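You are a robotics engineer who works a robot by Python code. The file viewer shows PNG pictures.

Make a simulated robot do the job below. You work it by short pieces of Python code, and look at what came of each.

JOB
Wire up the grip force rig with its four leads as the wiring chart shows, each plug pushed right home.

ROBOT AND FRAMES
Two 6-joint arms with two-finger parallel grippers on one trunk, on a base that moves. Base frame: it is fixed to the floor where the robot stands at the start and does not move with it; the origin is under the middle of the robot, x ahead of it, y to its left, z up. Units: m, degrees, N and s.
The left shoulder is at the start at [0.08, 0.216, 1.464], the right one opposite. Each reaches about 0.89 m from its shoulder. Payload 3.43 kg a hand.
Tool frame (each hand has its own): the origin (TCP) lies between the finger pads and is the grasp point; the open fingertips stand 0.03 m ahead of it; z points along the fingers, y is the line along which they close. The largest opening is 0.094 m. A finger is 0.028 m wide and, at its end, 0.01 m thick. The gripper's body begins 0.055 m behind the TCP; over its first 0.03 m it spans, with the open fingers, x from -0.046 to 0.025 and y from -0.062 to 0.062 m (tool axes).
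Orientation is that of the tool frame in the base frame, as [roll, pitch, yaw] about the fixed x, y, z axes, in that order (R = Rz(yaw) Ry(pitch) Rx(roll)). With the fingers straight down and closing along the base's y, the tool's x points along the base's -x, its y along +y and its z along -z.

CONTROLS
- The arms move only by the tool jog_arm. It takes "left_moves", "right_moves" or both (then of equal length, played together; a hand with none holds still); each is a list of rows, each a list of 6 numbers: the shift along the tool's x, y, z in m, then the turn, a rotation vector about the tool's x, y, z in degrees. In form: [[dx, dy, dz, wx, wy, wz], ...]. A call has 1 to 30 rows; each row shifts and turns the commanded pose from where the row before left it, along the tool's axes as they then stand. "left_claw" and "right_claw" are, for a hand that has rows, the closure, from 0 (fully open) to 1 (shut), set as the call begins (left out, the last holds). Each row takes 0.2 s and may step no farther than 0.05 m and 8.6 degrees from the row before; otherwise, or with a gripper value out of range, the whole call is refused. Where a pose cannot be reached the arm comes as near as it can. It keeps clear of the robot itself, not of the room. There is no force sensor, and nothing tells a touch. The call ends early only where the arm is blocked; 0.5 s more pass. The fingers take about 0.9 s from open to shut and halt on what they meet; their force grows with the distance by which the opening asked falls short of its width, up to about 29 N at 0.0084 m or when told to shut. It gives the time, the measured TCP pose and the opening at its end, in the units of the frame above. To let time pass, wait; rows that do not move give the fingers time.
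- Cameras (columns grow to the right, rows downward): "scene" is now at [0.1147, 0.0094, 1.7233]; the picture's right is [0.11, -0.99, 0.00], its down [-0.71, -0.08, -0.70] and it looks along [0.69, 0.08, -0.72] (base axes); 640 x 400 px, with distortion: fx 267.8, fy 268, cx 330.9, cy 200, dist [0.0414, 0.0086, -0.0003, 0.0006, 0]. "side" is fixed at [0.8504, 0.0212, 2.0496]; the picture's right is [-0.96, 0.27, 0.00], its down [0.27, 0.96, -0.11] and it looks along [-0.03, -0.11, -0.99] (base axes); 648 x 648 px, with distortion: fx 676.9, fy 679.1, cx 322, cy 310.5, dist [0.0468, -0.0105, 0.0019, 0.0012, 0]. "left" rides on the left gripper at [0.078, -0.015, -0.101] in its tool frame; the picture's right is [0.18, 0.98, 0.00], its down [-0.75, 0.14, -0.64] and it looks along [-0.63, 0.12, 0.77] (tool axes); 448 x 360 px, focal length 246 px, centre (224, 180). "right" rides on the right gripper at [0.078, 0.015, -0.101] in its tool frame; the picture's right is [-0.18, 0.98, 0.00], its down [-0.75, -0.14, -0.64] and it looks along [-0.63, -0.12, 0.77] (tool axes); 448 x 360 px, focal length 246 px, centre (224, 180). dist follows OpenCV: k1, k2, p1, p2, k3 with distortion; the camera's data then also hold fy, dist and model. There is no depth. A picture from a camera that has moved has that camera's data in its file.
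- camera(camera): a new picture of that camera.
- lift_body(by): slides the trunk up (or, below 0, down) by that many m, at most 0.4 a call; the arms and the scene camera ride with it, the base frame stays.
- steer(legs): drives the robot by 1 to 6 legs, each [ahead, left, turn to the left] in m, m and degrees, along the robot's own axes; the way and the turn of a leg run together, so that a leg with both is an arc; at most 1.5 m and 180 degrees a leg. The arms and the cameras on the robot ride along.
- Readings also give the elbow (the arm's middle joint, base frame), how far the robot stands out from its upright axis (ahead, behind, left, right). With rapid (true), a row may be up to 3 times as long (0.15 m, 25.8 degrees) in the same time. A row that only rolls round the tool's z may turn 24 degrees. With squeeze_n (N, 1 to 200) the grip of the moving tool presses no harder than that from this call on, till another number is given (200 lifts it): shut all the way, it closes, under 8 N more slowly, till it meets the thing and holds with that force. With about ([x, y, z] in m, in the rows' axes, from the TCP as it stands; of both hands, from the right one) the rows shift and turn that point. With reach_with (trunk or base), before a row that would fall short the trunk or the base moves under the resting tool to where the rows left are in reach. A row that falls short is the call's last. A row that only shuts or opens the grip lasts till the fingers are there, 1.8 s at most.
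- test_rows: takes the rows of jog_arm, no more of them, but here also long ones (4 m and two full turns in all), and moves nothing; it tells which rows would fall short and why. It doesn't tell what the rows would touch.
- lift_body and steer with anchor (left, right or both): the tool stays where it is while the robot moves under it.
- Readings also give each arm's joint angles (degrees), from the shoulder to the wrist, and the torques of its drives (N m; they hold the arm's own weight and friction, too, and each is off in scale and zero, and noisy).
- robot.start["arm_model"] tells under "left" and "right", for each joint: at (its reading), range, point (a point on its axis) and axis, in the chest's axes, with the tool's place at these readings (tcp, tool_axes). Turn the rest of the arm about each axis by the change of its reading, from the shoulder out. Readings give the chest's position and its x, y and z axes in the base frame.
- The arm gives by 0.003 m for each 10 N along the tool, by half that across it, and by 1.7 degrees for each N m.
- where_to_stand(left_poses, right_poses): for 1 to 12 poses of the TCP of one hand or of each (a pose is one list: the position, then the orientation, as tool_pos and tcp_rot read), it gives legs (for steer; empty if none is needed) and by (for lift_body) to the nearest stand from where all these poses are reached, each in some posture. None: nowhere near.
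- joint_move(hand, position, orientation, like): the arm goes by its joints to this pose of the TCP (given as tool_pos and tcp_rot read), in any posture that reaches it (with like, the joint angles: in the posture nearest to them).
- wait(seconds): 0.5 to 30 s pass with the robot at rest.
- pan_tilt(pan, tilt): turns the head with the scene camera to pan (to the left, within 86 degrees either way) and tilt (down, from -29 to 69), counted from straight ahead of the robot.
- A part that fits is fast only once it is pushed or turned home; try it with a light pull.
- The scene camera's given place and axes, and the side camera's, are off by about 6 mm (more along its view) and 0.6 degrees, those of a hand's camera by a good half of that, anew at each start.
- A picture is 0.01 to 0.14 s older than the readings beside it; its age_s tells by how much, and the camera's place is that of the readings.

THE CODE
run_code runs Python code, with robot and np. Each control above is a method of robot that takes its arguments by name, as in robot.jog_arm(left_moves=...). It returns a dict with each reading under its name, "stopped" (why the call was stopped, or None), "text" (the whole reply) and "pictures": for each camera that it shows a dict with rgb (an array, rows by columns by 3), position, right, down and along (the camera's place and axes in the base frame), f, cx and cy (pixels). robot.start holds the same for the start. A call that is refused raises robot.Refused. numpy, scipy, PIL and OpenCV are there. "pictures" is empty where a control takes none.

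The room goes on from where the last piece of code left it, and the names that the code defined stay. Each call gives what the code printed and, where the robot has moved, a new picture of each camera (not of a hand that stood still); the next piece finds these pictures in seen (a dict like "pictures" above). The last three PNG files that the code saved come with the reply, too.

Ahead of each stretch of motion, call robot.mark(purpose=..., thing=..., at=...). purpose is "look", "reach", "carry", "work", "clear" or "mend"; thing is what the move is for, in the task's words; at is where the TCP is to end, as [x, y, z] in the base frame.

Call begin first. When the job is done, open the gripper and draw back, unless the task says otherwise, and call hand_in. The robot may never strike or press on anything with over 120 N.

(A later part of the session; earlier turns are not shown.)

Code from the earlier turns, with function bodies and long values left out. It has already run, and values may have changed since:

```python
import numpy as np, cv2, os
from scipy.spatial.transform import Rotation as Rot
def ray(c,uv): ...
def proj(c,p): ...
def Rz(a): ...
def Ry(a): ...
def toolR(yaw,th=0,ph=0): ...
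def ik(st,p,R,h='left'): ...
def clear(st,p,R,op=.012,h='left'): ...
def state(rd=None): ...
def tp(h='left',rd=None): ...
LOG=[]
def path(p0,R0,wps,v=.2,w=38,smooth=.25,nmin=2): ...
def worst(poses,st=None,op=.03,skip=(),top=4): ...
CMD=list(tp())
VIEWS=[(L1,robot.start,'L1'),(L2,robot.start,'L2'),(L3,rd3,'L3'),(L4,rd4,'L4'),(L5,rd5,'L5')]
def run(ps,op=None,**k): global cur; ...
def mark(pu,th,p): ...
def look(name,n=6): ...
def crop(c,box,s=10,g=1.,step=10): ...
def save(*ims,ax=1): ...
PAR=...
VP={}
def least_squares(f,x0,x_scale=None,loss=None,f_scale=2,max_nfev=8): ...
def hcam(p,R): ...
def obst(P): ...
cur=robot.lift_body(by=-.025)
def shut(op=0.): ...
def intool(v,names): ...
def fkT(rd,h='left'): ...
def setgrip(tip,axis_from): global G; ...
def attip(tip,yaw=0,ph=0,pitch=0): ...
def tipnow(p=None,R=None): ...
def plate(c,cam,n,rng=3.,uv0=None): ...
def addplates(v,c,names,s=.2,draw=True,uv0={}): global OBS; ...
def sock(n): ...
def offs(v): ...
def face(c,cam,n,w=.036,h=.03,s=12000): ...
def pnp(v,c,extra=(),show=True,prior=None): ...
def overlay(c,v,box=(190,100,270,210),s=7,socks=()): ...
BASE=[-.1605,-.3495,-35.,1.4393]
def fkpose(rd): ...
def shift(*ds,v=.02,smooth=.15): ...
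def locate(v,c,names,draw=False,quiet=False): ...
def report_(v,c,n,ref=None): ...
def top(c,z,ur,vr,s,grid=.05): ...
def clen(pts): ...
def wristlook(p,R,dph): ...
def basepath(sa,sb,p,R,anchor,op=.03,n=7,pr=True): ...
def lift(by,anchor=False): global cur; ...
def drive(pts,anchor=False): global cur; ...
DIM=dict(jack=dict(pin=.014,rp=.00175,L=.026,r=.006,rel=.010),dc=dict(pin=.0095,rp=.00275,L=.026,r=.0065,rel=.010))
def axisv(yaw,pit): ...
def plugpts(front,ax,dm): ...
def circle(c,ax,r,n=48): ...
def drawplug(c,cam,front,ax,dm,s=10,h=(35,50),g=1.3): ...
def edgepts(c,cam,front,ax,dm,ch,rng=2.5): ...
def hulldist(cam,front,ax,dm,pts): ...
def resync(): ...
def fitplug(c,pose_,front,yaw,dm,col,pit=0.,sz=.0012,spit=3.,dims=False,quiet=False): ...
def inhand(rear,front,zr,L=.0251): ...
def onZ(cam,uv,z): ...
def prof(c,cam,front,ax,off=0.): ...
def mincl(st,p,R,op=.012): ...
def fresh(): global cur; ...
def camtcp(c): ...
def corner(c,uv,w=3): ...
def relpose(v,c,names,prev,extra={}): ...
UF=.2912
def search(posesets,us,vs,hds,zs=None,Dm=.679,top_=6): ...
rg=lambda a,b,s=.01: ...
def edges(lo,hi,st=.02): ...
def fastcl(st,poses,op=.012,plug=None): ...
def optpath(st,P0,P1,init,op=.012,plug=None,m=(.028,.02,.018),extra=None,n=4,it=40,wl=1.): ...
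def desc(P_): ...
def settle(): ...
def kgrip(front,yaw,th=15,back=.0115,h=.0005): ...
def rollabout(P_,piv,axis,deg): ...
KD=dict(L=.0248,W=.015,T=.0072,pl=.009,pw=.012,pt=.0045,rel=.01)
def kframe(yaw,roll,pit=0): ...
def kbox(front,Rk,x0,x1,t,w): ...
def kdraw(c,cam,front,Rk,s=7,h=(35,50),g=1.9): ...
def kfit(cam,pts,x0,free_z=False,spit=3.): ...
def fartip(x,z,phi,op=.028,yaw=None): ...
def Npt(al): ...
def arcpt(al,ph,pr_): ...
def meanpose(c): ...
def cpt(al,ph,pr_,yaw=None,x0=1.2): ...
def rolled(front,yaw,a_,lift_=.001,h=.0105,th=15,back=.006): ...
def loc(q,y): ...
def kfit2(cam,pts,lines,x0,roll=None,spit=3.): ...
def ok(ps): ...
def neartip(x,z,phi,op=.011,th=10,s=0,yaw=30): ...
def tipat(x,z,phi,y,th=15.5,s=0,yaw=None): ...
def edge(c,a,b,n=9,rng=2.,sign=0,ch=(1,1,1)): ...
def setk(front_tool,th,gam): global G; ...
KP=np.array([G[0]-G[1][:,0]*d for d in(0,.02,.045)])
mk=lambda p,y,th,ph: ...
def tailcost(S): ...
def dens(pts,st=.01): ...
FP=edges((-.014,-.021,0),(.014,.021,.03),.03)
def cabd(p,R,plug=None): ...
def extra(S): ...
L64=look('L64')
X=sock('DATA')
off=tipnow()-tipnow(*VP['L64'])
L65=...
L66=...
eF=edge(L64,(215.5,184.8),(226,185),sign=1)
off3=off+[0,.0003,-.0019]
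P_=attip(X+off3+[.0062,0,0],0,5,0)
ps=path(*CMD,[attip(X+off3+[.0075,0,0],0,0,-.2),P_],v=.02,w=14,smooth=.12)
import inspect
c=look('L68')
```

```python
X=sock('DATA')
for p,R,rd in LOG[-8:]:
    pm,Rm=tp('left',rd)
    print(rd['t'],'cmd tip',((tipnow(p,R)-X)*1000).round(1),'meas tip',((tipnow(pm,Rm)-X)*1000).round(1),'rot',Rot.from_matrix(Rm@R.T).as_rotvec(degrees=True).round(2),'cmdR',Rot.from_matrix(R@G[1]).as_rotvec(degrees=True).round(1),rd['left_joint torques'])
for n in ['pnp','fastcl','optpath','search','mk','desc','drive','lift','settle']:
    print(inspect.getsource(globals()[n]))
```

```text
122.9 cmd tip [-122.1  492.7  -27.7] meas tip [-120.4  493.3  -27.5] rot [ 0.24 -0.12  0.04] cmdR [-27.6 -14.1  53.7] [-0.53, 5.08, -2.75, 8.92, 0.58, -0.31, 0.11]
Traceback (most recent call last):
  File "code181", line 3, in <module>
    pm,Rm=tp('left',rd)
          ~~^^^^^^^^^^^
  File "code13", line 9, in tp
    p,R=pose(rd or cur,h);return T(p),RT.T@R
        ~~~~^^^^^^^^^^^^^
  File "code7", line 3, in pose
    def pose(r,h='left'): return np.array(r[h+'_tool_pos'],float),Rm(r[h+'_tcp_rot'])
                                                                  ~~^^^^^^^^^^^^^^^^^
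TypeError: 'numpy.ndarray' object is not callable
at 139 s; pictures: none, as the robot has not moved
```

```python
def Rm(e): return Rot.from_euler('xyz',e,degrees=True).as_matrix()
X=sock('DATA')
def showlog(n,X):
    for p_,R_,rd in LOG[-n:]:
        pm_,Rq=tp('left',rd)
        print(rd['t'],'cmd tip',((tipnow(p_,R_)-X)*1000).round(1),'meas tip',((tipnow(pm_,Rq)-X)*1000).round(1),'rot',Rot.from_matrix(Rq@R_.T).as_rotvec(degrees=True).round(2),'cmdR',Rot.from_matrix(R_@G[1]).as_rotvec(degrees=True).round(1),rd['left_joint torques'])
showlog(8,X)
```

```text
122.9 cmd tip [-122.1  492.7  -27.7] meas tip [-120.4  493.3  -27.5] rot [ 0.24 -0.12  0.04] cmdR [-27.6 -14.1  53.7] [-0.53, 5.08, -2.75, 8.92, 0.58, -0.31, 0.11]
125.0 cmd tip [-120.4  491.4  -32.8] meas tip [-119.   491.9  -34.3] rot [0.11 0.16 0.15] cmdR [-12.2  -6.5  55.7] [-0.66, 4.2, -2.48, 9.86, 0.12, -0.33, 0.15]
125.8 cmd tip [-120.4  491.4  -32.8] meas tip [-118.9  491.5  -34. ] rot [0.11 0.16 0.15] cmdR [-12.2  -6.5  55.7] [-0.93, 5.1, -2.11, 9.48, 0.26, -0.27, 0.13]
128.0 cmd tip [-73.7 279.9   3.8] meas tip [-75.1 279.4   4.2] rot [ 0.12  0.02 -0.08] cmdR [-13.    4.9  42.1] [-0.24, 4.39, -3.11, 9.76, 0.64, -0.28, 0.13]
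134.0 cmd tip [-9.   0.3  2. ] meas tip [-7.5  0.1  0.7] rot [ 0.05 -0.09  0.06] cmdR [0. 0. 0.] [-0.29, 14.64, -2.58, 8.61, 0.44, -0.35, 0.15]
136.0 cmd tip [ 8.7 -1.5  0.1] meas tip [ 3.6  2.9 -0.5] rot [0.23 0.93 0.21] cmdR [ 0.  -0.8 -0. ] [5.54, 19.45, -2.31, 12.83, -2.42, 0.95, 0.22]
137.2 cmd tip [15.2 -1.  -1.6] meas tip [ 5.5  1.8 -1.7] rot [0.16 1.32 0.24] cmdR [-0.  -1.6 -0. ] [9.14, 20.21, -2.5, 13.01, -3.75, 1.79, 0.18]
138.7 cmd tip [ 3.9 -1.2 -1.8] meas tip [ 8.   2.7 -2.5] rot [ 0.02 -0.14  0.08] cmdR [-5. -0. -0.] [-0.44, 13.71, -2.35, 8.57, 0.45, -0.33, 0.13]
at 139 s; pictures: none, as the robot has not moved
```

```python
X=sock('DATA')
Pp_=attip(X+off3+[.0155,0,0],0,5.5,-1.1)
mark('work','black plug into AMP DATA',Pp_[0])
ps=path(CMD[0],CMD[1],[Pp_],v=.014,w=6,smooth=.15)
worst(ps,op=.0167)
if ok(ps):
    run(ps)
    c=look('L69');relpose('L69',c,['CH3','CH2','CH1'],'prev',{'cb':1});report_('L69',c,'DATA')
    save(crop(c,(0,0,448,360),2,1.3,50),crop(c,(180,140,300,260),6,1.5,10))
    showlog(2,X)
```

```text
n 5 Dmax 0.661 qmin [-11.  34.  42.   6. -92.  51.] qmax [-10.  34.  43.   6. -91.  51.]
   [('finger', 'box', -0.0034, 4), ('fore', 'chart', 0.0113, 0), ('finger', 'table', 0.029, 3), ('block', 'box', 0.0302, 0)]
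every row is in reach
t 139.8 cmd [ 0.2774 -0.5642  0.9149] meas-cmd mm [-4.5  3.8 -0.4] rot [0.04 0.64 0.01] open 0.0167 
 q [-10.1, 33.7, 0.0, 42.0, 6.4, -91.1, 50.6] tq [7.34, 18.61, -2.39, 12.86, -2.54, 1.03, 0.2] st [ -0.2162  -0.2944 -40.0605   1.5058]
L69 CH3 [23, 24, 24, 24]; L69 CH2 [24, 24, 24, 24]; L69 CH1 [19, 22, 0, 0]; 
L69 d mm [-1.66 -1.85  0.42] deg [ 0.38 -0.01  0.03] rms px 0.12
tip-socket mm [ 7.46  0.52 -2.12]  cmd tip-socket [13.2 -1.2 -1.8]
138.7 cmd tip [ 3.9 -1.2 -1.8] meas tip [ 8.   2.7 -2.5] rot [ 0.02 -0.14  0.08] cmdR [-5. -0. -0.] [-0.44, 13.71, -2.35, 8.57, 0.45, -0.33, 0.13]
139.8 cmd tip [13.2 -1.2 -1.8] meas tip [ 8.4  2.7 -2.5] rot [0.04 0.64 0.01] cmdR [-5.5 -1.1  0.1] [7.34, 18.61, -2.39, 12.86, -2.54, 1.03, 0.2]
at 140 s; pictures: scene, side, p111.png
```

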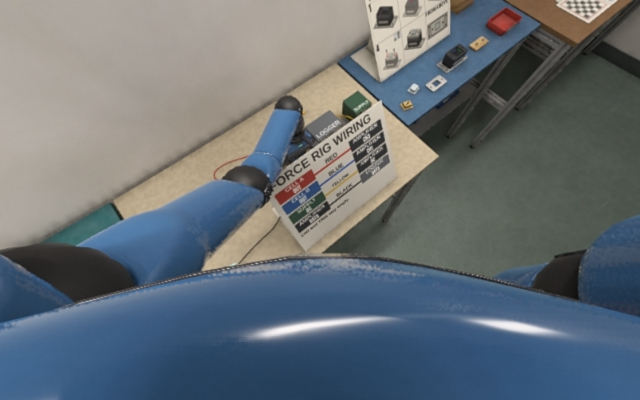

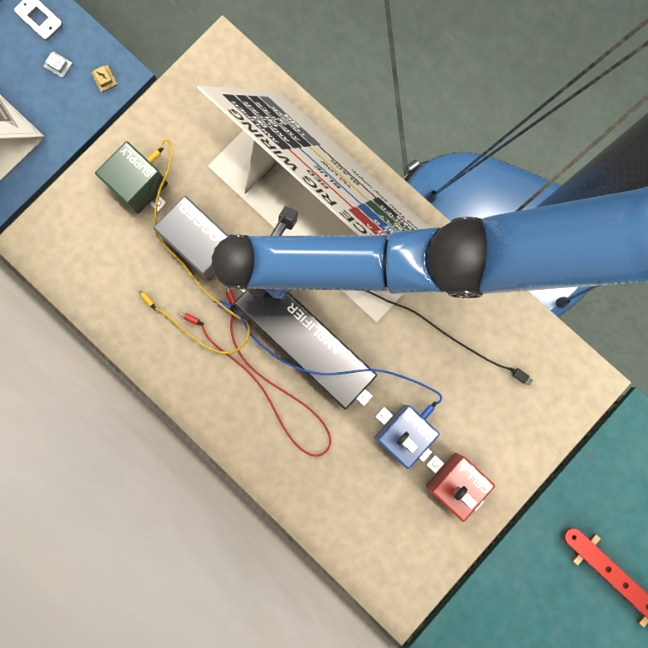

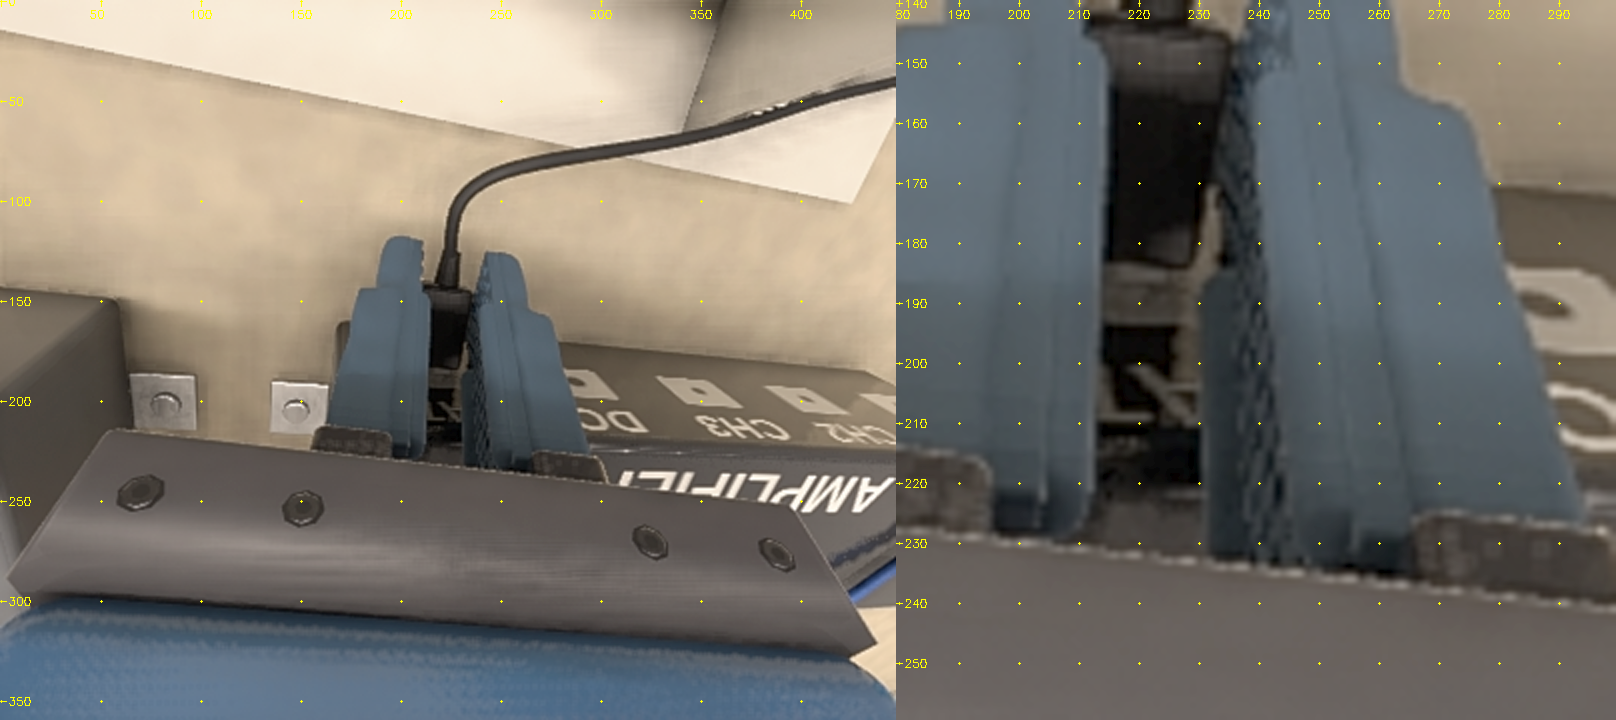

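```python
camT=hcam(np.zeros(3),np.eye(3))
def onY(cam,uv,y):
    o,d=ray(cam,uv);return o+d*(y-o[1])/d[1]
for uv in [(231,188),(231,200),(231,220),(232,232),(233,160),(235,185),(240,215),(243,228)]:
    print(uv,(onY(camT,uv,.00835)*1000).round(1))
print([ (n,v['left_opening']) for c_,v,n in VIEWS][-40:])
def jac(st,p,R):
    k=ik(st,p,R);q=k['q'];R1=Rz(st[2]+q[0]);R2=R1@Ry(-q[1]);Rf=R2@Ry(-q[2]);R5=Rf@Rz(q[3]);R6=R5@Ry(-q[4])
    ax=[R1[:,2],-R1[:,1],-R1[:,1],Rf[:,2],-R5[:,1],R6[:,2]];pt=[k['sh'],k['sh'],k['el'],k['w'],k['w'],k['w']]
    return ax,pt
def wrench(i,j,Xp):
    tq=(np.array(LOG[i][2]['left_joint torques'])-np.array(LOG[j][2]['left_joint torques']))[[0,1,3,4,5,6]]
    ax,pt=jac(state(LOG[i][2]),LOG[i][0],LOG[i][1])
    J=np.array([np.r_[np.cross(a,Xp-q),a] for a,q in zip(ax,pt)])
    return J,tq
for i,j in[(-4,-5),(-3,-5),(-1,-5),(-1,-2)]:
    J,tq=wrench(i,j,X);print(tq.round(2),J[:,0].round(3))
print(J.round(3))
```

```text
(231, 188) [-17.6   8.4  10.3]
(231, 200) [-18.8   8.4   1.5]
(231, 220) [-20.6   8.4 -11.7]
(232, 232) [-19.4   8.4 -20.5]
(233, 160) [-9.1  8.4 27. ]
(235, 185) [-8.   8.4  2.2]
(240, 215) [ -2.5   8.4 -24.2]
(243, 228) [  0.5   8.4 -33.9]
[('L30', 0.0106), ('L31', 0.0105), ('L32', 0.0105), ('L33', 0.0105), ('L34', 0.0105), ('L35', 0.0105), ('L36', 0.0105), ('L37', 0.0294), ('L38', 0.0435), ('L39', 0.0296), ('L40', 0.0078), ('L41', 0.0078), ('L42', 0.013), ('L43', 0.013), ('L44', 0.028), ('L45', 0.0275), ('L46', 0.028), ('L47', 0.0279), ('L48', 0.0186), ('L49', 0.0186), ('L50', 0.0082), ('L51', 0.0101), ('L52', 0.011), ('L53', 0.011), ('L54', 0.011), ('L55', 0.011), ('L56', 0.0), ('L57', 0.0), ('L58', 0.0166), ('L59', 0.0168), ('L60', 0.0168), ('L61', 0.0177), ('L62', 0.0173), ('L63', 0.0173), ('L64', 0.0173), ('L65', 0.0172), ('L66',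 0.0167), ('L67', 0.0167), ('L68', 0.0167), ('L69', 0.0167)]
[ 5.83  4.81  4.22 -2.86  1.3   0.07] [ 0.378  0.381  0.226 -0.18   0.136 -0.001]
[ 9.43  5.57  4.4  -4.19  2.14  0.03] [ 0.378  0.385  0.234 -0.178  0.137 -0.002]
[ 7.63  3.97  4.25 -2.98  1.38  0.05] [ 0.379  0.395  0.218 -0.173  0.143 -0.002]
[ 7.78  4.9   4.29 -2.99  1.36  0.07] [ 0.379  0.395  0.218 -0.173  0.143 -0.002]
[[ 0.379  0.308 -0.     0.     0.     1.   ]
 [ 0.395 -0.472  0.488 -0.767 -0.642 -0.   ]
 [ 0.218 -0.26   0.25  -0.767 -0.642 -0.   ]
 [-0.173 -0.147  0.007 -0.62   0.741  0.257]
 [ 0.143 -0.169 -0.047 -0.747 -0.658  0.097]
 [-0.002  0.019  0.003  0.241 -0.131  0.962]]
at 140 s; pictures: none, as the robot has not moved
```

```python
VD={n:(c_,v) for c_,v,n in VIEWS}
print([(n,v['left_opening']) for c_,v,n in VIEWS if v['left_opening']>.035])
def fingerdraw(n,box,s=6):
    c_,v=VD[n];op_=v['left_opening'];im=crop(c_,box,s,1.5,10)
    for sg in(1,-1):
        for x_,col in((-.014,(255,0,255)),(.014,(0,255,0)),(-.018,(255,128,0))):
            for z_ in np.arange(-.05,.0301,.005):
                q_=(proj(camT,np.array([x_,sg*op_/2,z_]))-box[:2]+.5)*s;cv2.circle(im,tuple(map(int,q_)),3 if abs(z_)<1e-6 else 1,col,-1)
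    return im
save(fingerdraw('L38',(140,100,330,260)))
im=robot.start['pictures']['left'];save(crop(im,(80,90,400,270),4,1.5,20))
```

```text
[('L1', 0.0941), ('L2', 0.0941), ('L38', 0.0435)]
at 140 s; pictures: p112.png, p113.png
```

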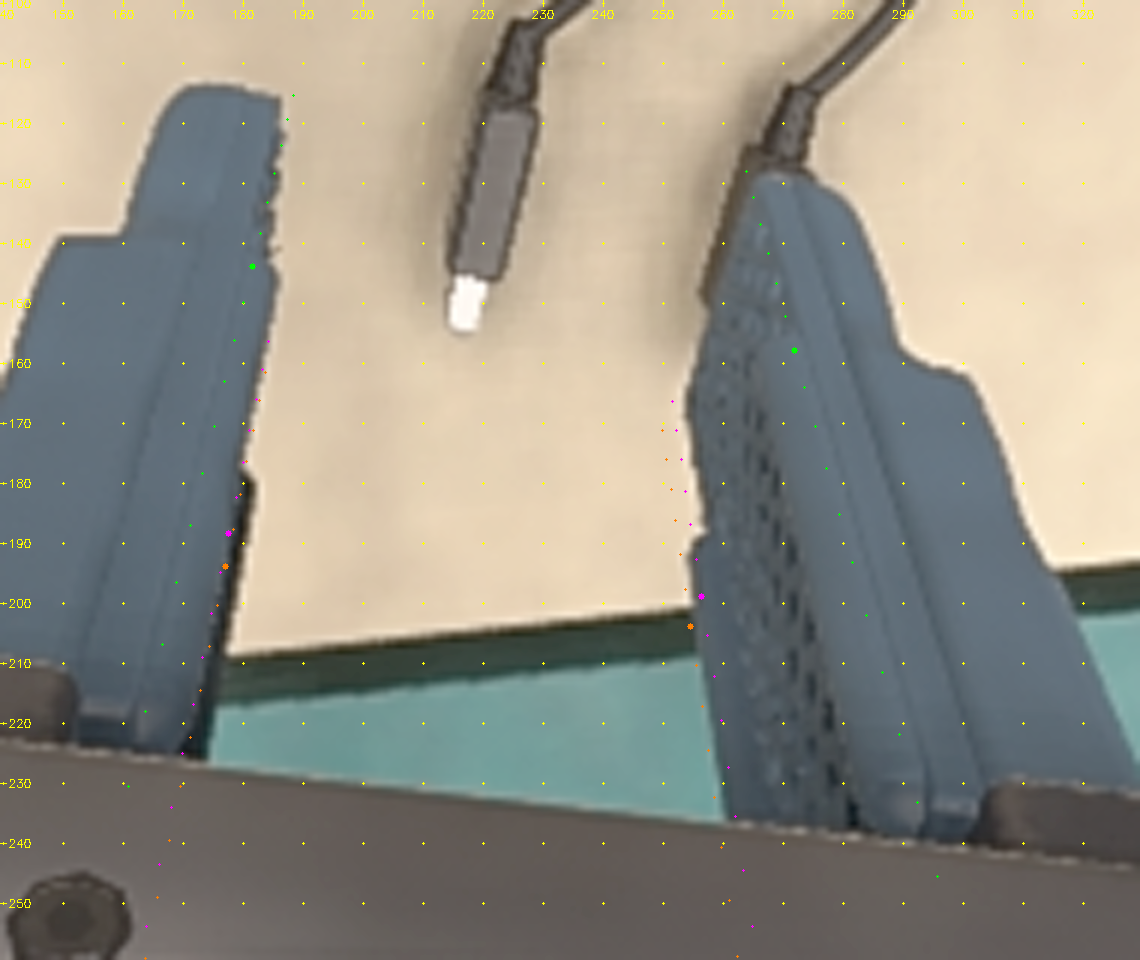

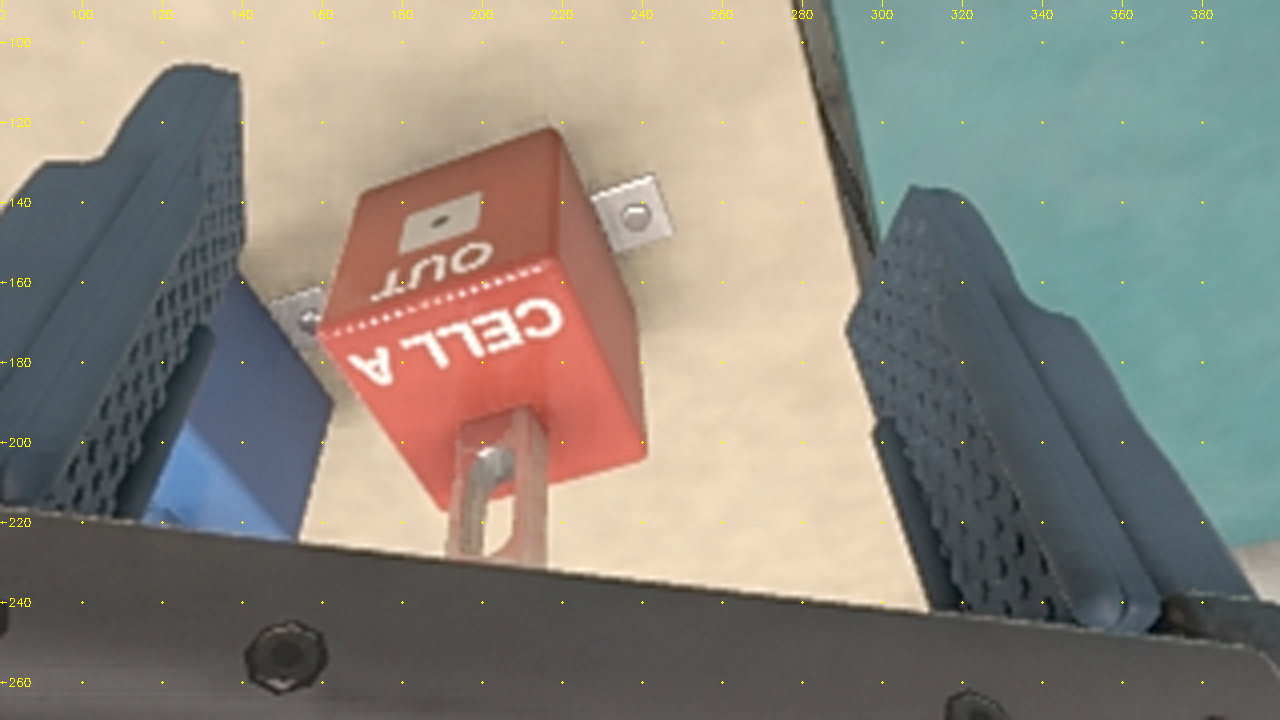

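```python
def tri(obs):
    def f(x): return np.concatenate([proj(camT,np.array([x[0],sg*(op_/2+x[1]),x[2]]))-uv for sg,op_,uv in obs])
    o=least_squares(f,[-.014,0,.01]);print((o.x*1000).round(1),f(o.x).round(1))
tri([(1,.0435,(255,189)),(1,.094,(298,197)),(1,.0167,(230.5,186)),(-1,.0435,(182,179)),(-1,.094,(133,172.5))])
tri([(1,.0435,(254,165)),(1,.094,(291,171)),(-1,.094,(141,150))])
tri([(1,.0435,(265,128.5)),(1,.094,(307.5,136)),(-1,.094,(139,108)),(-1,.0435,(186,116))])
def tril(obs):
    def f(x):
        r=[]
        for sg,op_,uv in obs:
            a_=proj(camT,np.array([x[0],sg*(op_/2+x[1]),0.01]));b_=proj(camT,np.array([x[2],sg*(op_/2+x[3]),-.02]));d_=(b_-a_)/np.linalg.norm(b_-a_)
            r.append(d_[0]*(uv[1]-a_[1])-d_[1]*(uv[0]-a_[0]))
        return np.array(r)
    o=least_squares(f,[-.014,0,-.014,0]);print((o.x*1000).round(1),f(o.x).round(1))
tril([(1,.0435,(254.7,193)),(1,.0435,(260.7,235)),(1,.094,(297.7,199)),(1,.094,(312,241)),(1,.0167,(230.3,190)),(1,.0167,(231.5,230)),(-1,.0435,(182,182)),(-1,.0435,(174.2,226)),(-1,.094,(133,175)),(-1,.094,(116,218))])
for nm in['L67','L68','L69']:
    if nm in VP:
        p_,R_=VP[nm];E_=np.array([UF,X[1],.928]);print(nm,'box top edge in tool',(R_.T@(E_-p_)*1000).round(1))
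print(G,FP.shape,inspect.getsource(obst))
```

```text
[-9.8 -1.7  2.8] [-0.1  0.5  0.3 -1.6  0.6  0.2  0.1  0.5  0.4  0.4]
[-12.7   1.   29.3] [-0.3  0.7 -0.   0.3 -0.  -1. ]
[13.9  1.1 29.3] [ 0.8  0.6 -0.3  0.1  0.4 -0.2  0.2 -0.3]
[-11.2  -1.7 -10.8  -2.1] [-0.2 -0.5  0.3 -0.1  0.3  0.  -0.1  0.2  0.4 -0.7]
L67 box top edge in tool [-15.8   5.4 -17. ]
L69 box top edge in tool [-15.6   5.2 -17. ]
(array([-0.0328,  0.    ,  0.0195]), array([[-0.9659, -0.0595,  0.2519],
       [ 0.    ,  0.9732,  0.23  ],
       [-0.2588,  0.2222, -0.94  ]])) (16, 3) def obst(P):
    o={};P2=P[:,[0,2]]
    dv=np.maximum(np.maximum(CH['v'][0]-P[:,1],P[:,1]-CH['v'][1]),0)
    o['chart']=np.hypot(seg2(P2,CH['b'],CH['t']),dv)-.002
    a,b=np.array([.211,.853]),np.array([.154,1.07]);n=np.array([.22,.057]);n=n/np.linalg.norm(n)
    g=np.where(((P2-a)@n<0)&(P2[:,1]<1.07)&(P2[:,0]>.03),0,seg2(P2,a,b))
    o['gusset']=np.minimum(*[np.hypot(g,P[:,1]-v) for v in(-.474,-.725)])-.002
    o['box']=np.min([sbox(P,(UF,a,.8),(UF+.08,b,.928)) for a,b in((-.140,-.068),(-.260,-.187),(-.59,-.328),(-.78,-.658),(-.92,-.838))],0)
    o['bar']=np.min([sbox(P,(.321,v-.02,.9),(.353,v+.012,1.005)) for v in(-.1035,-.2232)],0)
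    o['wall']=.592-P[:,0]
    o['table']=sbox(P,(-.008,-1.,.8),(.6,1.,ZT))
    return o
at 140 s; pictures: none, as the robot has not moved
```

```python
print(DIM,KD);print({k:(np.round(v,4) if not isinstance(v,dict) else v) for k,v in PAR.items()} if isinstance(PAR,dict) else PAR)
c=look('L69b',16);VP['L69b']=VP['L69']
def gapdraw(c,v,X,box=(205,165,245,230),s=14):
    cam=hcam(*VP[v]);im=crop(c,box,s,2.0,5);im2=im.copy()
    for dz,col in((0,(255,0,0)),(.00225,(0,255,0)),(.004,(255,0,255)),(.007,(0,255,255)),(.038,(255,255,0))):
        q_=np.round((proj(cam,np.array([X+[0,-.008,dz],X+[0,.008,dz]]))-box[:2]+.5)*s).astype(int);cv2.line(im2,tuple(map(int,q_[0])),tuple(map(int,q_[1])),col,1)
    return im,im2
save(*gapdraw(c,'L69',X),gapdraw(VD['L67'][0],'L67',X)[0])
```

```text
{'jack': {'pin': 0.014, 'rp': 0.00175, 'L': 0.0251, 'r': 0.0057, 'rel': 0.01}, 'dc': {'pin': 0.0095, 'rp': 0.00275, 'L': 0.0248, 'r': 0.0055, 'rel': 0.01}} {'L': 0.0248, 'W': 0.0158, 'T': 0.0078, 'pl': 0.009, 'pw': 0.012, 'pt': 0.0045, 'rel': 0.01}
{'UF': np.float64(0.2914), 'yaw': np.float64(-0.0009), 'ZS': np.float64(0.8901), 'ZT': np.float64(0.851), 'vA': np.float64(-0.1027), 'vB': np.float64(-0.2228), 'vM': np.float64(-0.4586), 'pitch': np.float64(0.0503), 'pw': np.float64(0.0243), 'ph': np.float64(0.0204), 'ut': np.float64(0.3314), 'cu': np.float64(0.1802), 'cz': np.float64(1.1151), 'rj': np.float64(0.006), 'u0': np.float64(-0.0078), 'vsup': np.float64(-0.8792), 'vl1': np.float64(-0.6909), 'vl2': np.float64(-0.7468)}
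at 140 s; pictures: p114.png
```

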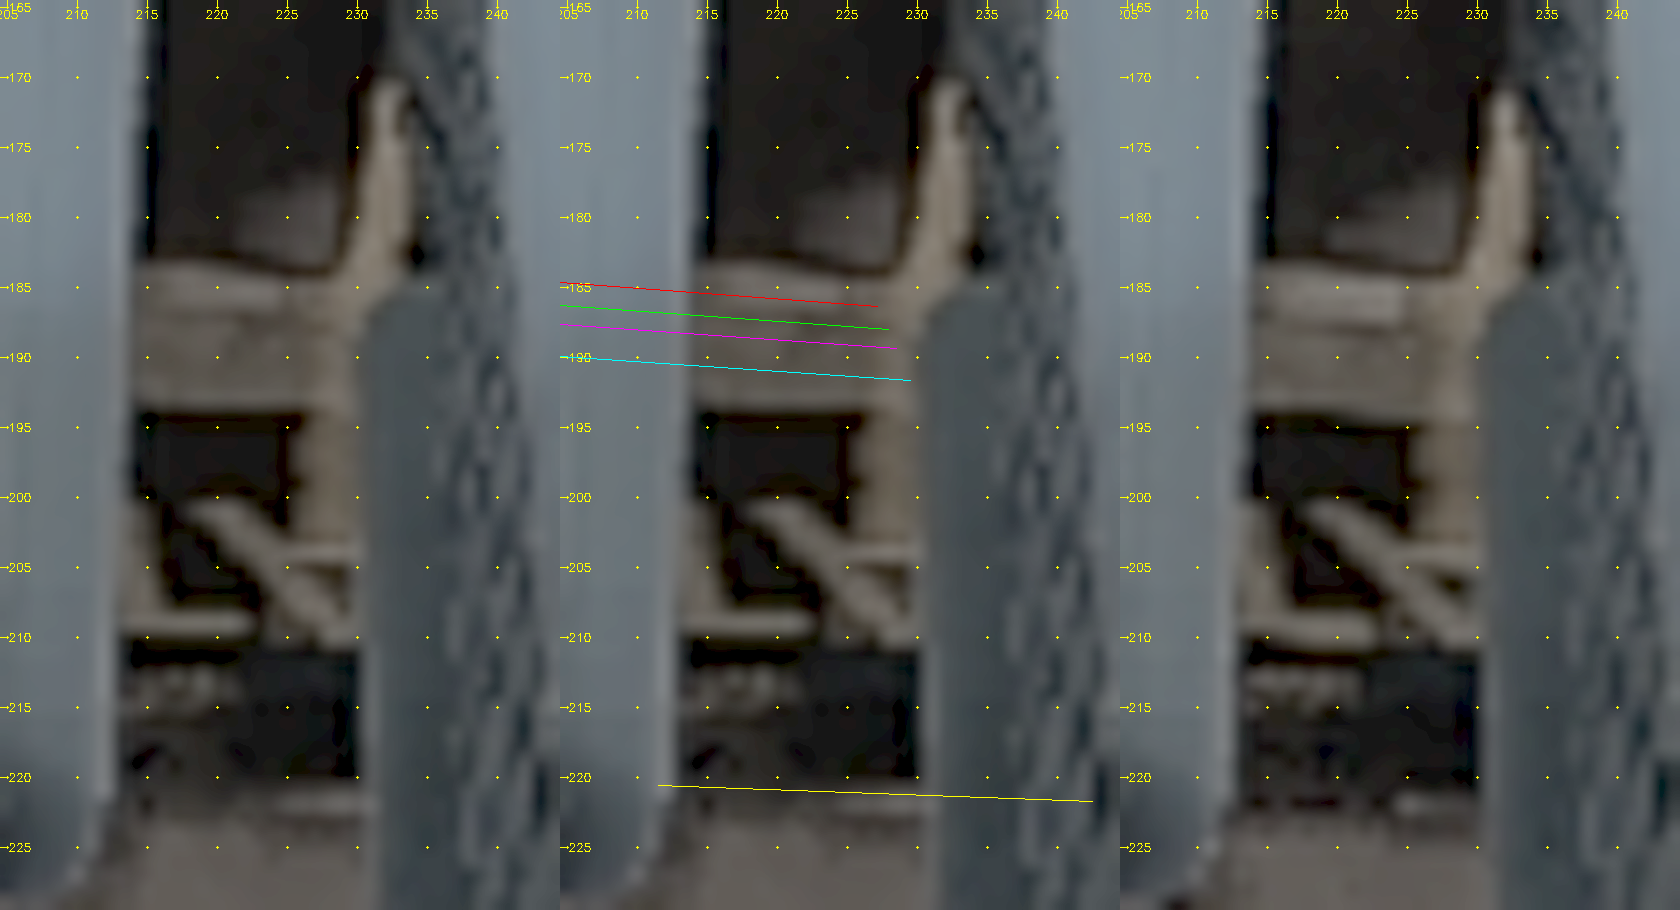

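```python
ims=[]
for c_,v,n in VIEWS:
    try: cam=hcam(*(VP[n] if n in VP else meanpose(c_)))
    except Exception as e: continue
    for sn in['DATA','l1','l2']:
        Xs=sock(sn);uv=proj(cam,Xs);o_=ray(cam,(224,180))[0];d_=np.linalg.norm(o_-Xs)
        if 15<uv[0]<433 and 15<uv[1]<235 and d_<.3 and (Xs-o_)@ray(cam,(224,180))[1]>0: print(n,sn,uv.round(),round(d_,3),round((Xs-o_)[0]/d_,2))
```

```text
L4 DATA [47. 74.] 0.3 0.02
L31 l2 [136.  43.] 0.241 -0.16
L32 l1 [329. 184.] 0.272 0.36
L32 l2 [286. 188.] 0.232 0.42
L33 l1 [429. 208.] 0.274 0.31
L33 l2 [375. 205.] 0.231 0.37
L34 l2 [381. 194.] 0.227 0.33
L35 l2 [381. 193.] 0.227 0.33
L36 l2 [381. 193.] 0.227 0.33
L37 DATA [420. 211.] 0.271 0.33
L37 l1 [281. 204.] 0.183 0.49
L37 l2 [204. 200.] 0.164 0.54
L64 DATA [212. 202.] 0.166 0.5
L65 DATA [214. 190.] 0.157 0.45
L66 DATA [215. 188.] 0.156 0.45
L67 DATA [215. 186.] 0.156 0.44
L68 DATA [213. 185.] 0.155 0.44
L69 DATA [215. 185.] 0.156 0.44
L69b DATA [215. 185.] 0.156 0.44
at 140 s; pictures: none, as the robot has not moved
```

```python
VD={n:(c_,v) for c_,v,n in VIEWS}
save(crop(VD['L37'][0],(255,180,310,225),12,1.5,5),crop(VD['L64'][0],(200,165,245,225),12,2,5))
save(*[crop(VD[n][0],(205,135,245,225),9,2.2,5) for n in['L64','L65','L66','L67','L69b']])
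```

```text
at 140 s; pictures: p115.png, p116.png
```

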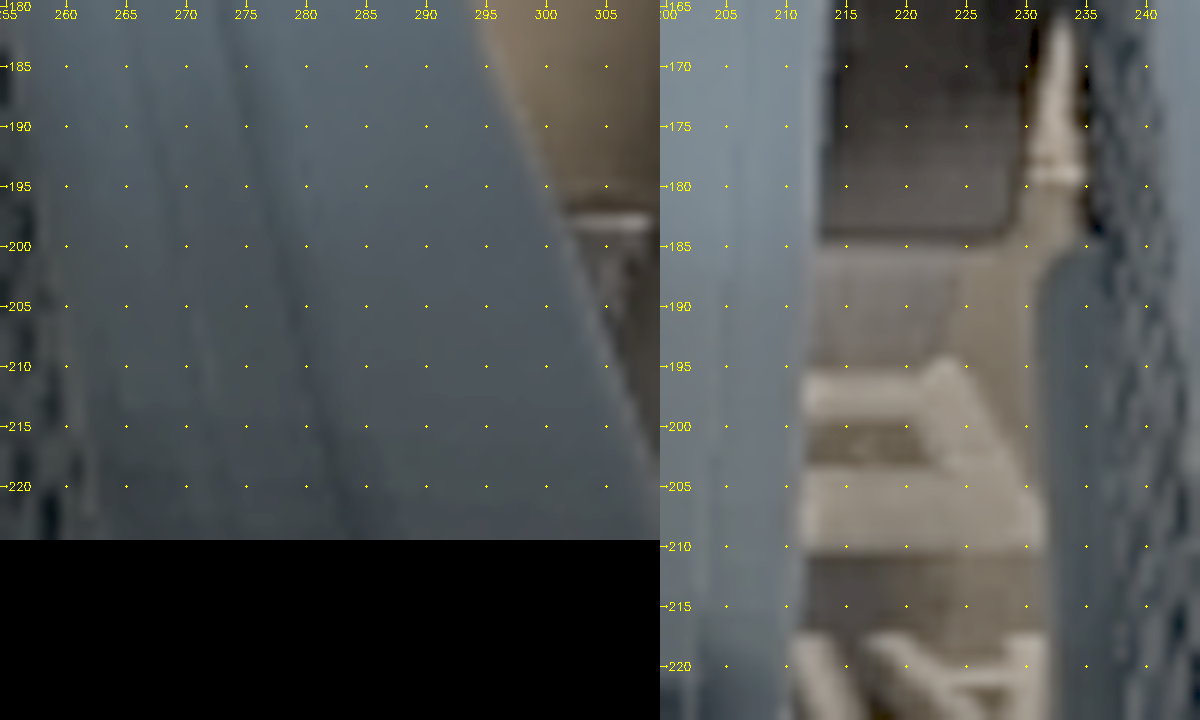

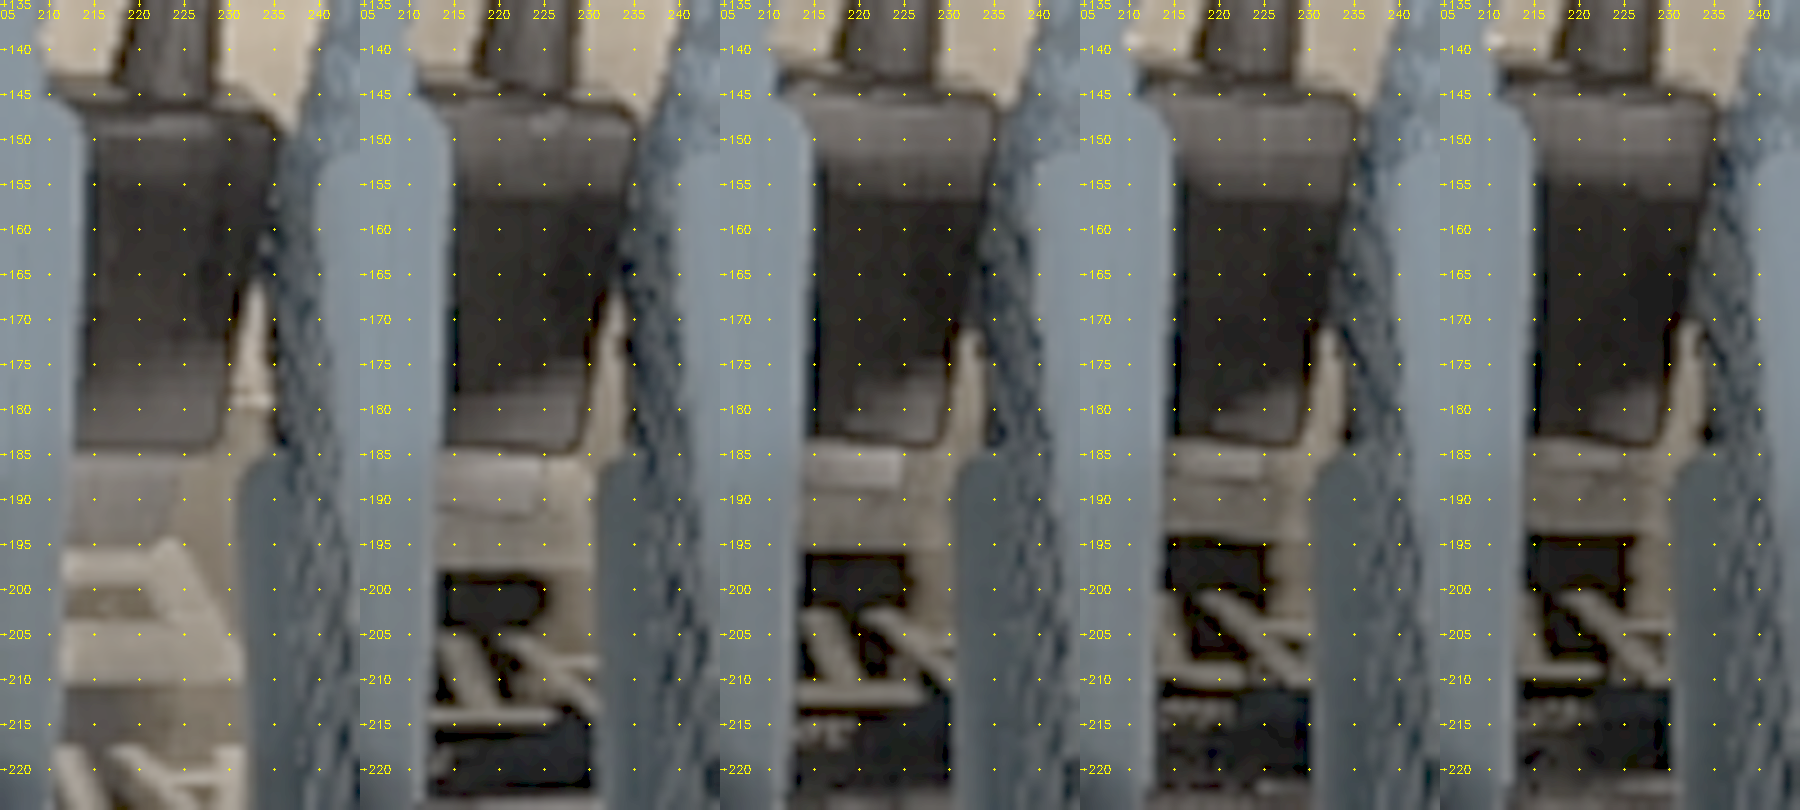

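```python
st=state();pv,Rv=VP['L69'];pm_,Rq=meanpose(VD['L69'][0])
print(desc((pv,Rv)),desc(CMD),st,BASE)
tipv=tipnow(pv,Rv)
for ph_ in(0,2,5.5):
    for th_ in(12,13,15):
        R_=toolR(0,th_,ph_)
        for du in(-.0065,-.0025):
            piv=X+[-.02,0,0];loc=Rv.T@(piv-pv);p_=piv-R_@loc+[du,0,0]
            k_,c_=clear(st,p_,R_,.0167);print(ph_,th_,du,round(k_['D'],3),c_[:3])
print((Rv.T@(X+[-.02,0,0]-pv)*1000).round(1))
```

```text
([0.272, -0.563, 0.915], 'yaw 0 th 15 ph -8') ([0.277, -0.564, 0.915], 'yaw 0 th 14 ph -8') (np.float64(-0.21616224439830953), np.float64(-0.2943683777617026), np.float64(-40.06053793778239), np.float64(1.5058)) [np.float64(-0.2133691804168968), np.float64(-0.29477922273944324), np.float64(-40.031351298653576), np.float64(1.5056999999999998)]
0 12 -0.0065 0.632 [(-0.0112, 'fore', 'chart'), (0.01, 'finger', 'box'), (0.0317, 'finger', 'table')]
0 12 -0.0025 0.635 [(-0.0094, 'fore', 'chart'), (0.006, 'finger', 'box'), (0.0317, 'finger', 'table')]
0 13 -0.0065 0.635 [(-0.0096, 'fore', 'chart'), (0.0093, 'finger', 'box'), (0.0316, 'finger', 'table')]
0 13 -0.0025 0.637 [(-0.0079, 'fore', 'chart'), (0.0053, 'finger', 'box'), (0.0316, 'finger', 'table')]
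0 15 -0.0065 0.64 [(-0.0063, 'fore', 'chart'), (0.008, 'finger', 'box'), (0.0313, 'finger', 'table')]
0 15 -0.0025 0.642 [(-0.004, 'fore', 'chart'), (0.004, 'finger', 'box'), (0.0313, 'finger', 'table')]
2 12 -0.0065 0.628 [(-0.014, 'fore', 'chart'), (0.01, 'finger', 'box'), (0.031, 'finger', 'table')]
2 12 -0.0025 0.63 [(-0.0122, 'fore', 'chart'), (0.006, 'finger', 'box'), (0.031, 'finger', 'table')]
2 13 -0.0065 0.63 [(-0.0124, 'fore', 'chart'), (0.0093, 'finger', 'box'), (0.0309, 'finger', 'table')]
2 13 -0.0025 0.633 [(-0.0109, 'fore', 'chart'), (0.0053, 'finger', 'box'), (0.0309, 'finger', 'table')]
2 15 -0.0065 0.636 [(-0.0095, 'fore', 'chart'), (0.0079, 'finger', 'box'), (0.0307, 'finger', 'table')]
2 15 -0.0025 0.638 [(-0.0073, 'fore', 'chart'), (0.004, 'finger', 'box'), (0.0307, 'finger', 'table')]
5.5 12 -0.0065 0.62 [(-0.0186, 'fore', 'chart'), (0.0094, 'finger', 'box'), (0.0299, 'finger', 'table')]
5.5 12 -0.0025 0.623 [(-0.017, 'fore', 'chart'), (0.006, 'finger', 'box'), (0.0299, 'finger', 'table')]
5.5 13 -0.0065 0.623 [(-0.0172, 'fore', 'chart'), (0.0085, 'finger', 'box'), (0.0298, 'finger', 'table')]
5.5 13 -0.0025 0.625 [(-0.0157, 'fore', 'chart'), (0.0053, 'finger', 'box'), (0.0298, 'finger', 'table')]
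5.5 15 -0.0065 0.628 [(-0.0147, 'fore', 'chart'), (0.0068, 'finger', 'box'), (0.0286, 'body', 'box')]
5.5 15 -0.0025 0.63 [(-0.0127, 'fore', 'chart'), (0.0038, 'finger', 'box'), (0.0286, 'body', 'box')]
[-5.7 -0.1 24.3]
at 140 s; pictures: none, as the robot has not moved
```

```python
P0_=attip(X+off3+[.0066,0,0],0,5,0)
Pb_=(P0_[0]+[-.0062,0,0],P0_[1])
mark('work','black plug into AMP DATA',Pb_[0])
ps=path(CMD[0],CMD[1],[P0_],v=.025,w=8,smooth=.1)
worst(ps+[Pb_],st=(-.2131,-.2953,-40.03,1.5047),op=.021)
if ok(ps):
    run(ps)
    tq=np.array(cur['left_joint torques'])
    c=look('L70',4);relpose('L70',c,['CH3','CH2','CH1'],'prev',{'cb':1});report_('L70',c,'DATA')
    if abs(tq[0]+.35)<1.2:
        shut(.0205)
        c=look('L71',6)
        save(crop(VD['L69b'][0],(200,125,250,225),8,2.2,5),crop(VIEWS[-2][0],(200,125,250,225),8,2.2,5),crop(c,(200,125,250,225),8,2.2,5))
```

```text
n 4 Dmax 0.661 qmin [-11.  32.  42.   6. -93.  51.] qmax [-10.  34.  45.   7. -91.  52.]
   [('finger', 'box', -0.0014, 0), ('fore', 'chart', 0.0067, 3), ('finger', 'table', 0.0287, 0), ('block', 'box', 0.0301, 2)]
every row is in reach
t 140.7 cmd [ 0.269  -0.5644  0.9154] meas-cmd mm [ 3.4  1.5 -0.7] rot [-0.18 -0.15  0.13] open 0.0166 
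 q [-10.4, 33.6, 0.0, 42.4, 6.3, -91.7, 50.9] tq [-0.25, 15.39, -2.14, 9.92, 0.08, -0.08, 0.43] st [ -0.2129  -0.2945 -40.0022   1.506 ]
L70 CH3 [24, 24, 24, 24]; L70 CH2 [24, 24, 24, 24]; L70 CH1 [24, 20, 0, 0]; 
L70 d mm [ 0.13 -0.57 -0.15] deg [ 0.41 -0.1   0.01] rms px 0.15
tip-socket mm [ 7.74  0.41 -1.96]  cmd tip-socket [ 4.3 -1.2 -1.8]
t 141.4 cmd [ 0.269  -0.5644  0.9154] meas-cmd mm [3.6 1.4 0.5] rot [-0.18 -0.15  0.13] open 0.0201 
 q [-10.4, 33.6, 0.0, 42.6, 6.3, -91.8, 51.0] tq [-0.6, 14.17, -2.5, 8.62, 0.31, -0.27, 0.19] st [ -0.2137  -0.294  -40.037    1.5069]
at 141 s; pictures: scene, left, side, p117.png
```

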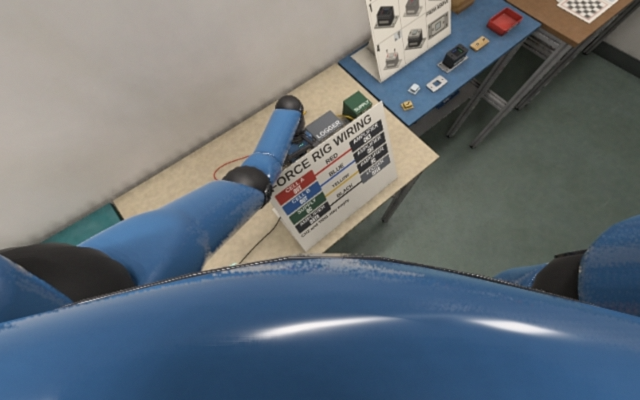

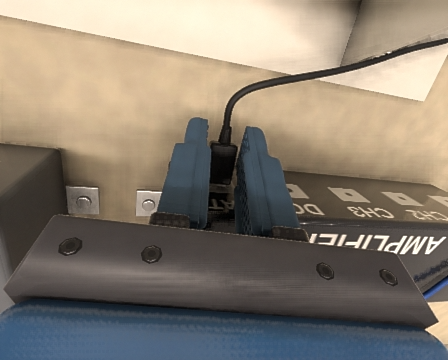

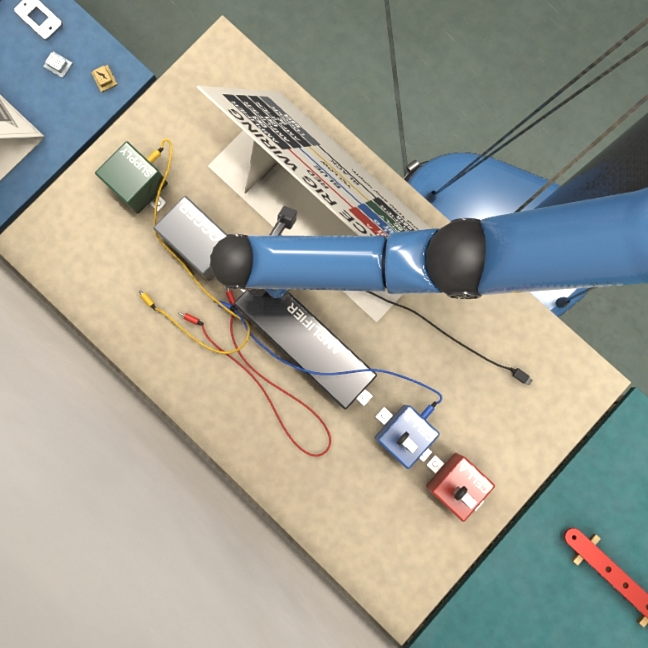

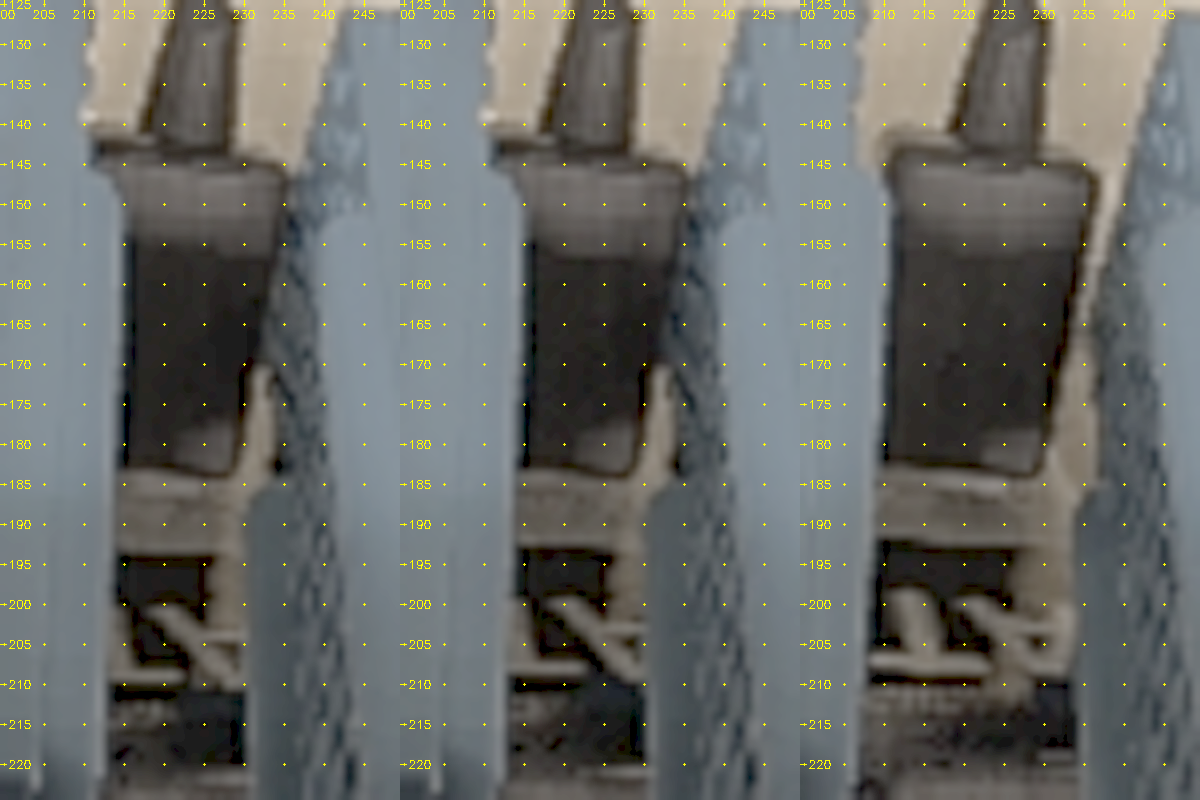

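```python
ps=path(CMD[0],CMD[1],[Pb_],v=.02,w=8,smooth=.1)
if ok(ps):
    run(ps)
    c=look('L72',6);relpose('L72',c,['CH3','CH2','CH1'],'prev',{'cb':1});report_('L72',c,'DATA')
    save(crop(VIEWS[-2][0],(200,125,250,225),8,2.2,5),*gapdraw(c,'L72',X,(200,125,250,225),8))
```

```text
every row is in reach
t 142.3 cmd [ 0.2628 -0.5644  0.9154] meas-cmd mm [3.5 2.2 0.3] rot [-0.08 -0.14  0.01] open 0.0201 
 q [-11.0, 32.5, 0.0, 44.4, 6.5, -92.5, 51.6] tq [-0.62, 14.11, -2.19, 8.73, 0.45, -0.23, 0.22] st [ -0.2135  -0.2939 -40.0314   1.5069]
L72 CH3 [24, 24, 24, 24]; L72 CH2 [24, 24, 24, 24]; L72 CH1 [24, 24, 0, 0]; 
L72 d mm [-0.28 -0.96 -0.35] deg [ 0.21 -0.08  0.04] rms px 0.31
tip-socket mm [ 0.92 -0.12 -1.53]  cmd tip-socket [-1.9 -1.2 -1.8]
at 142 s; pictures: scene, left, side, p118.png
```

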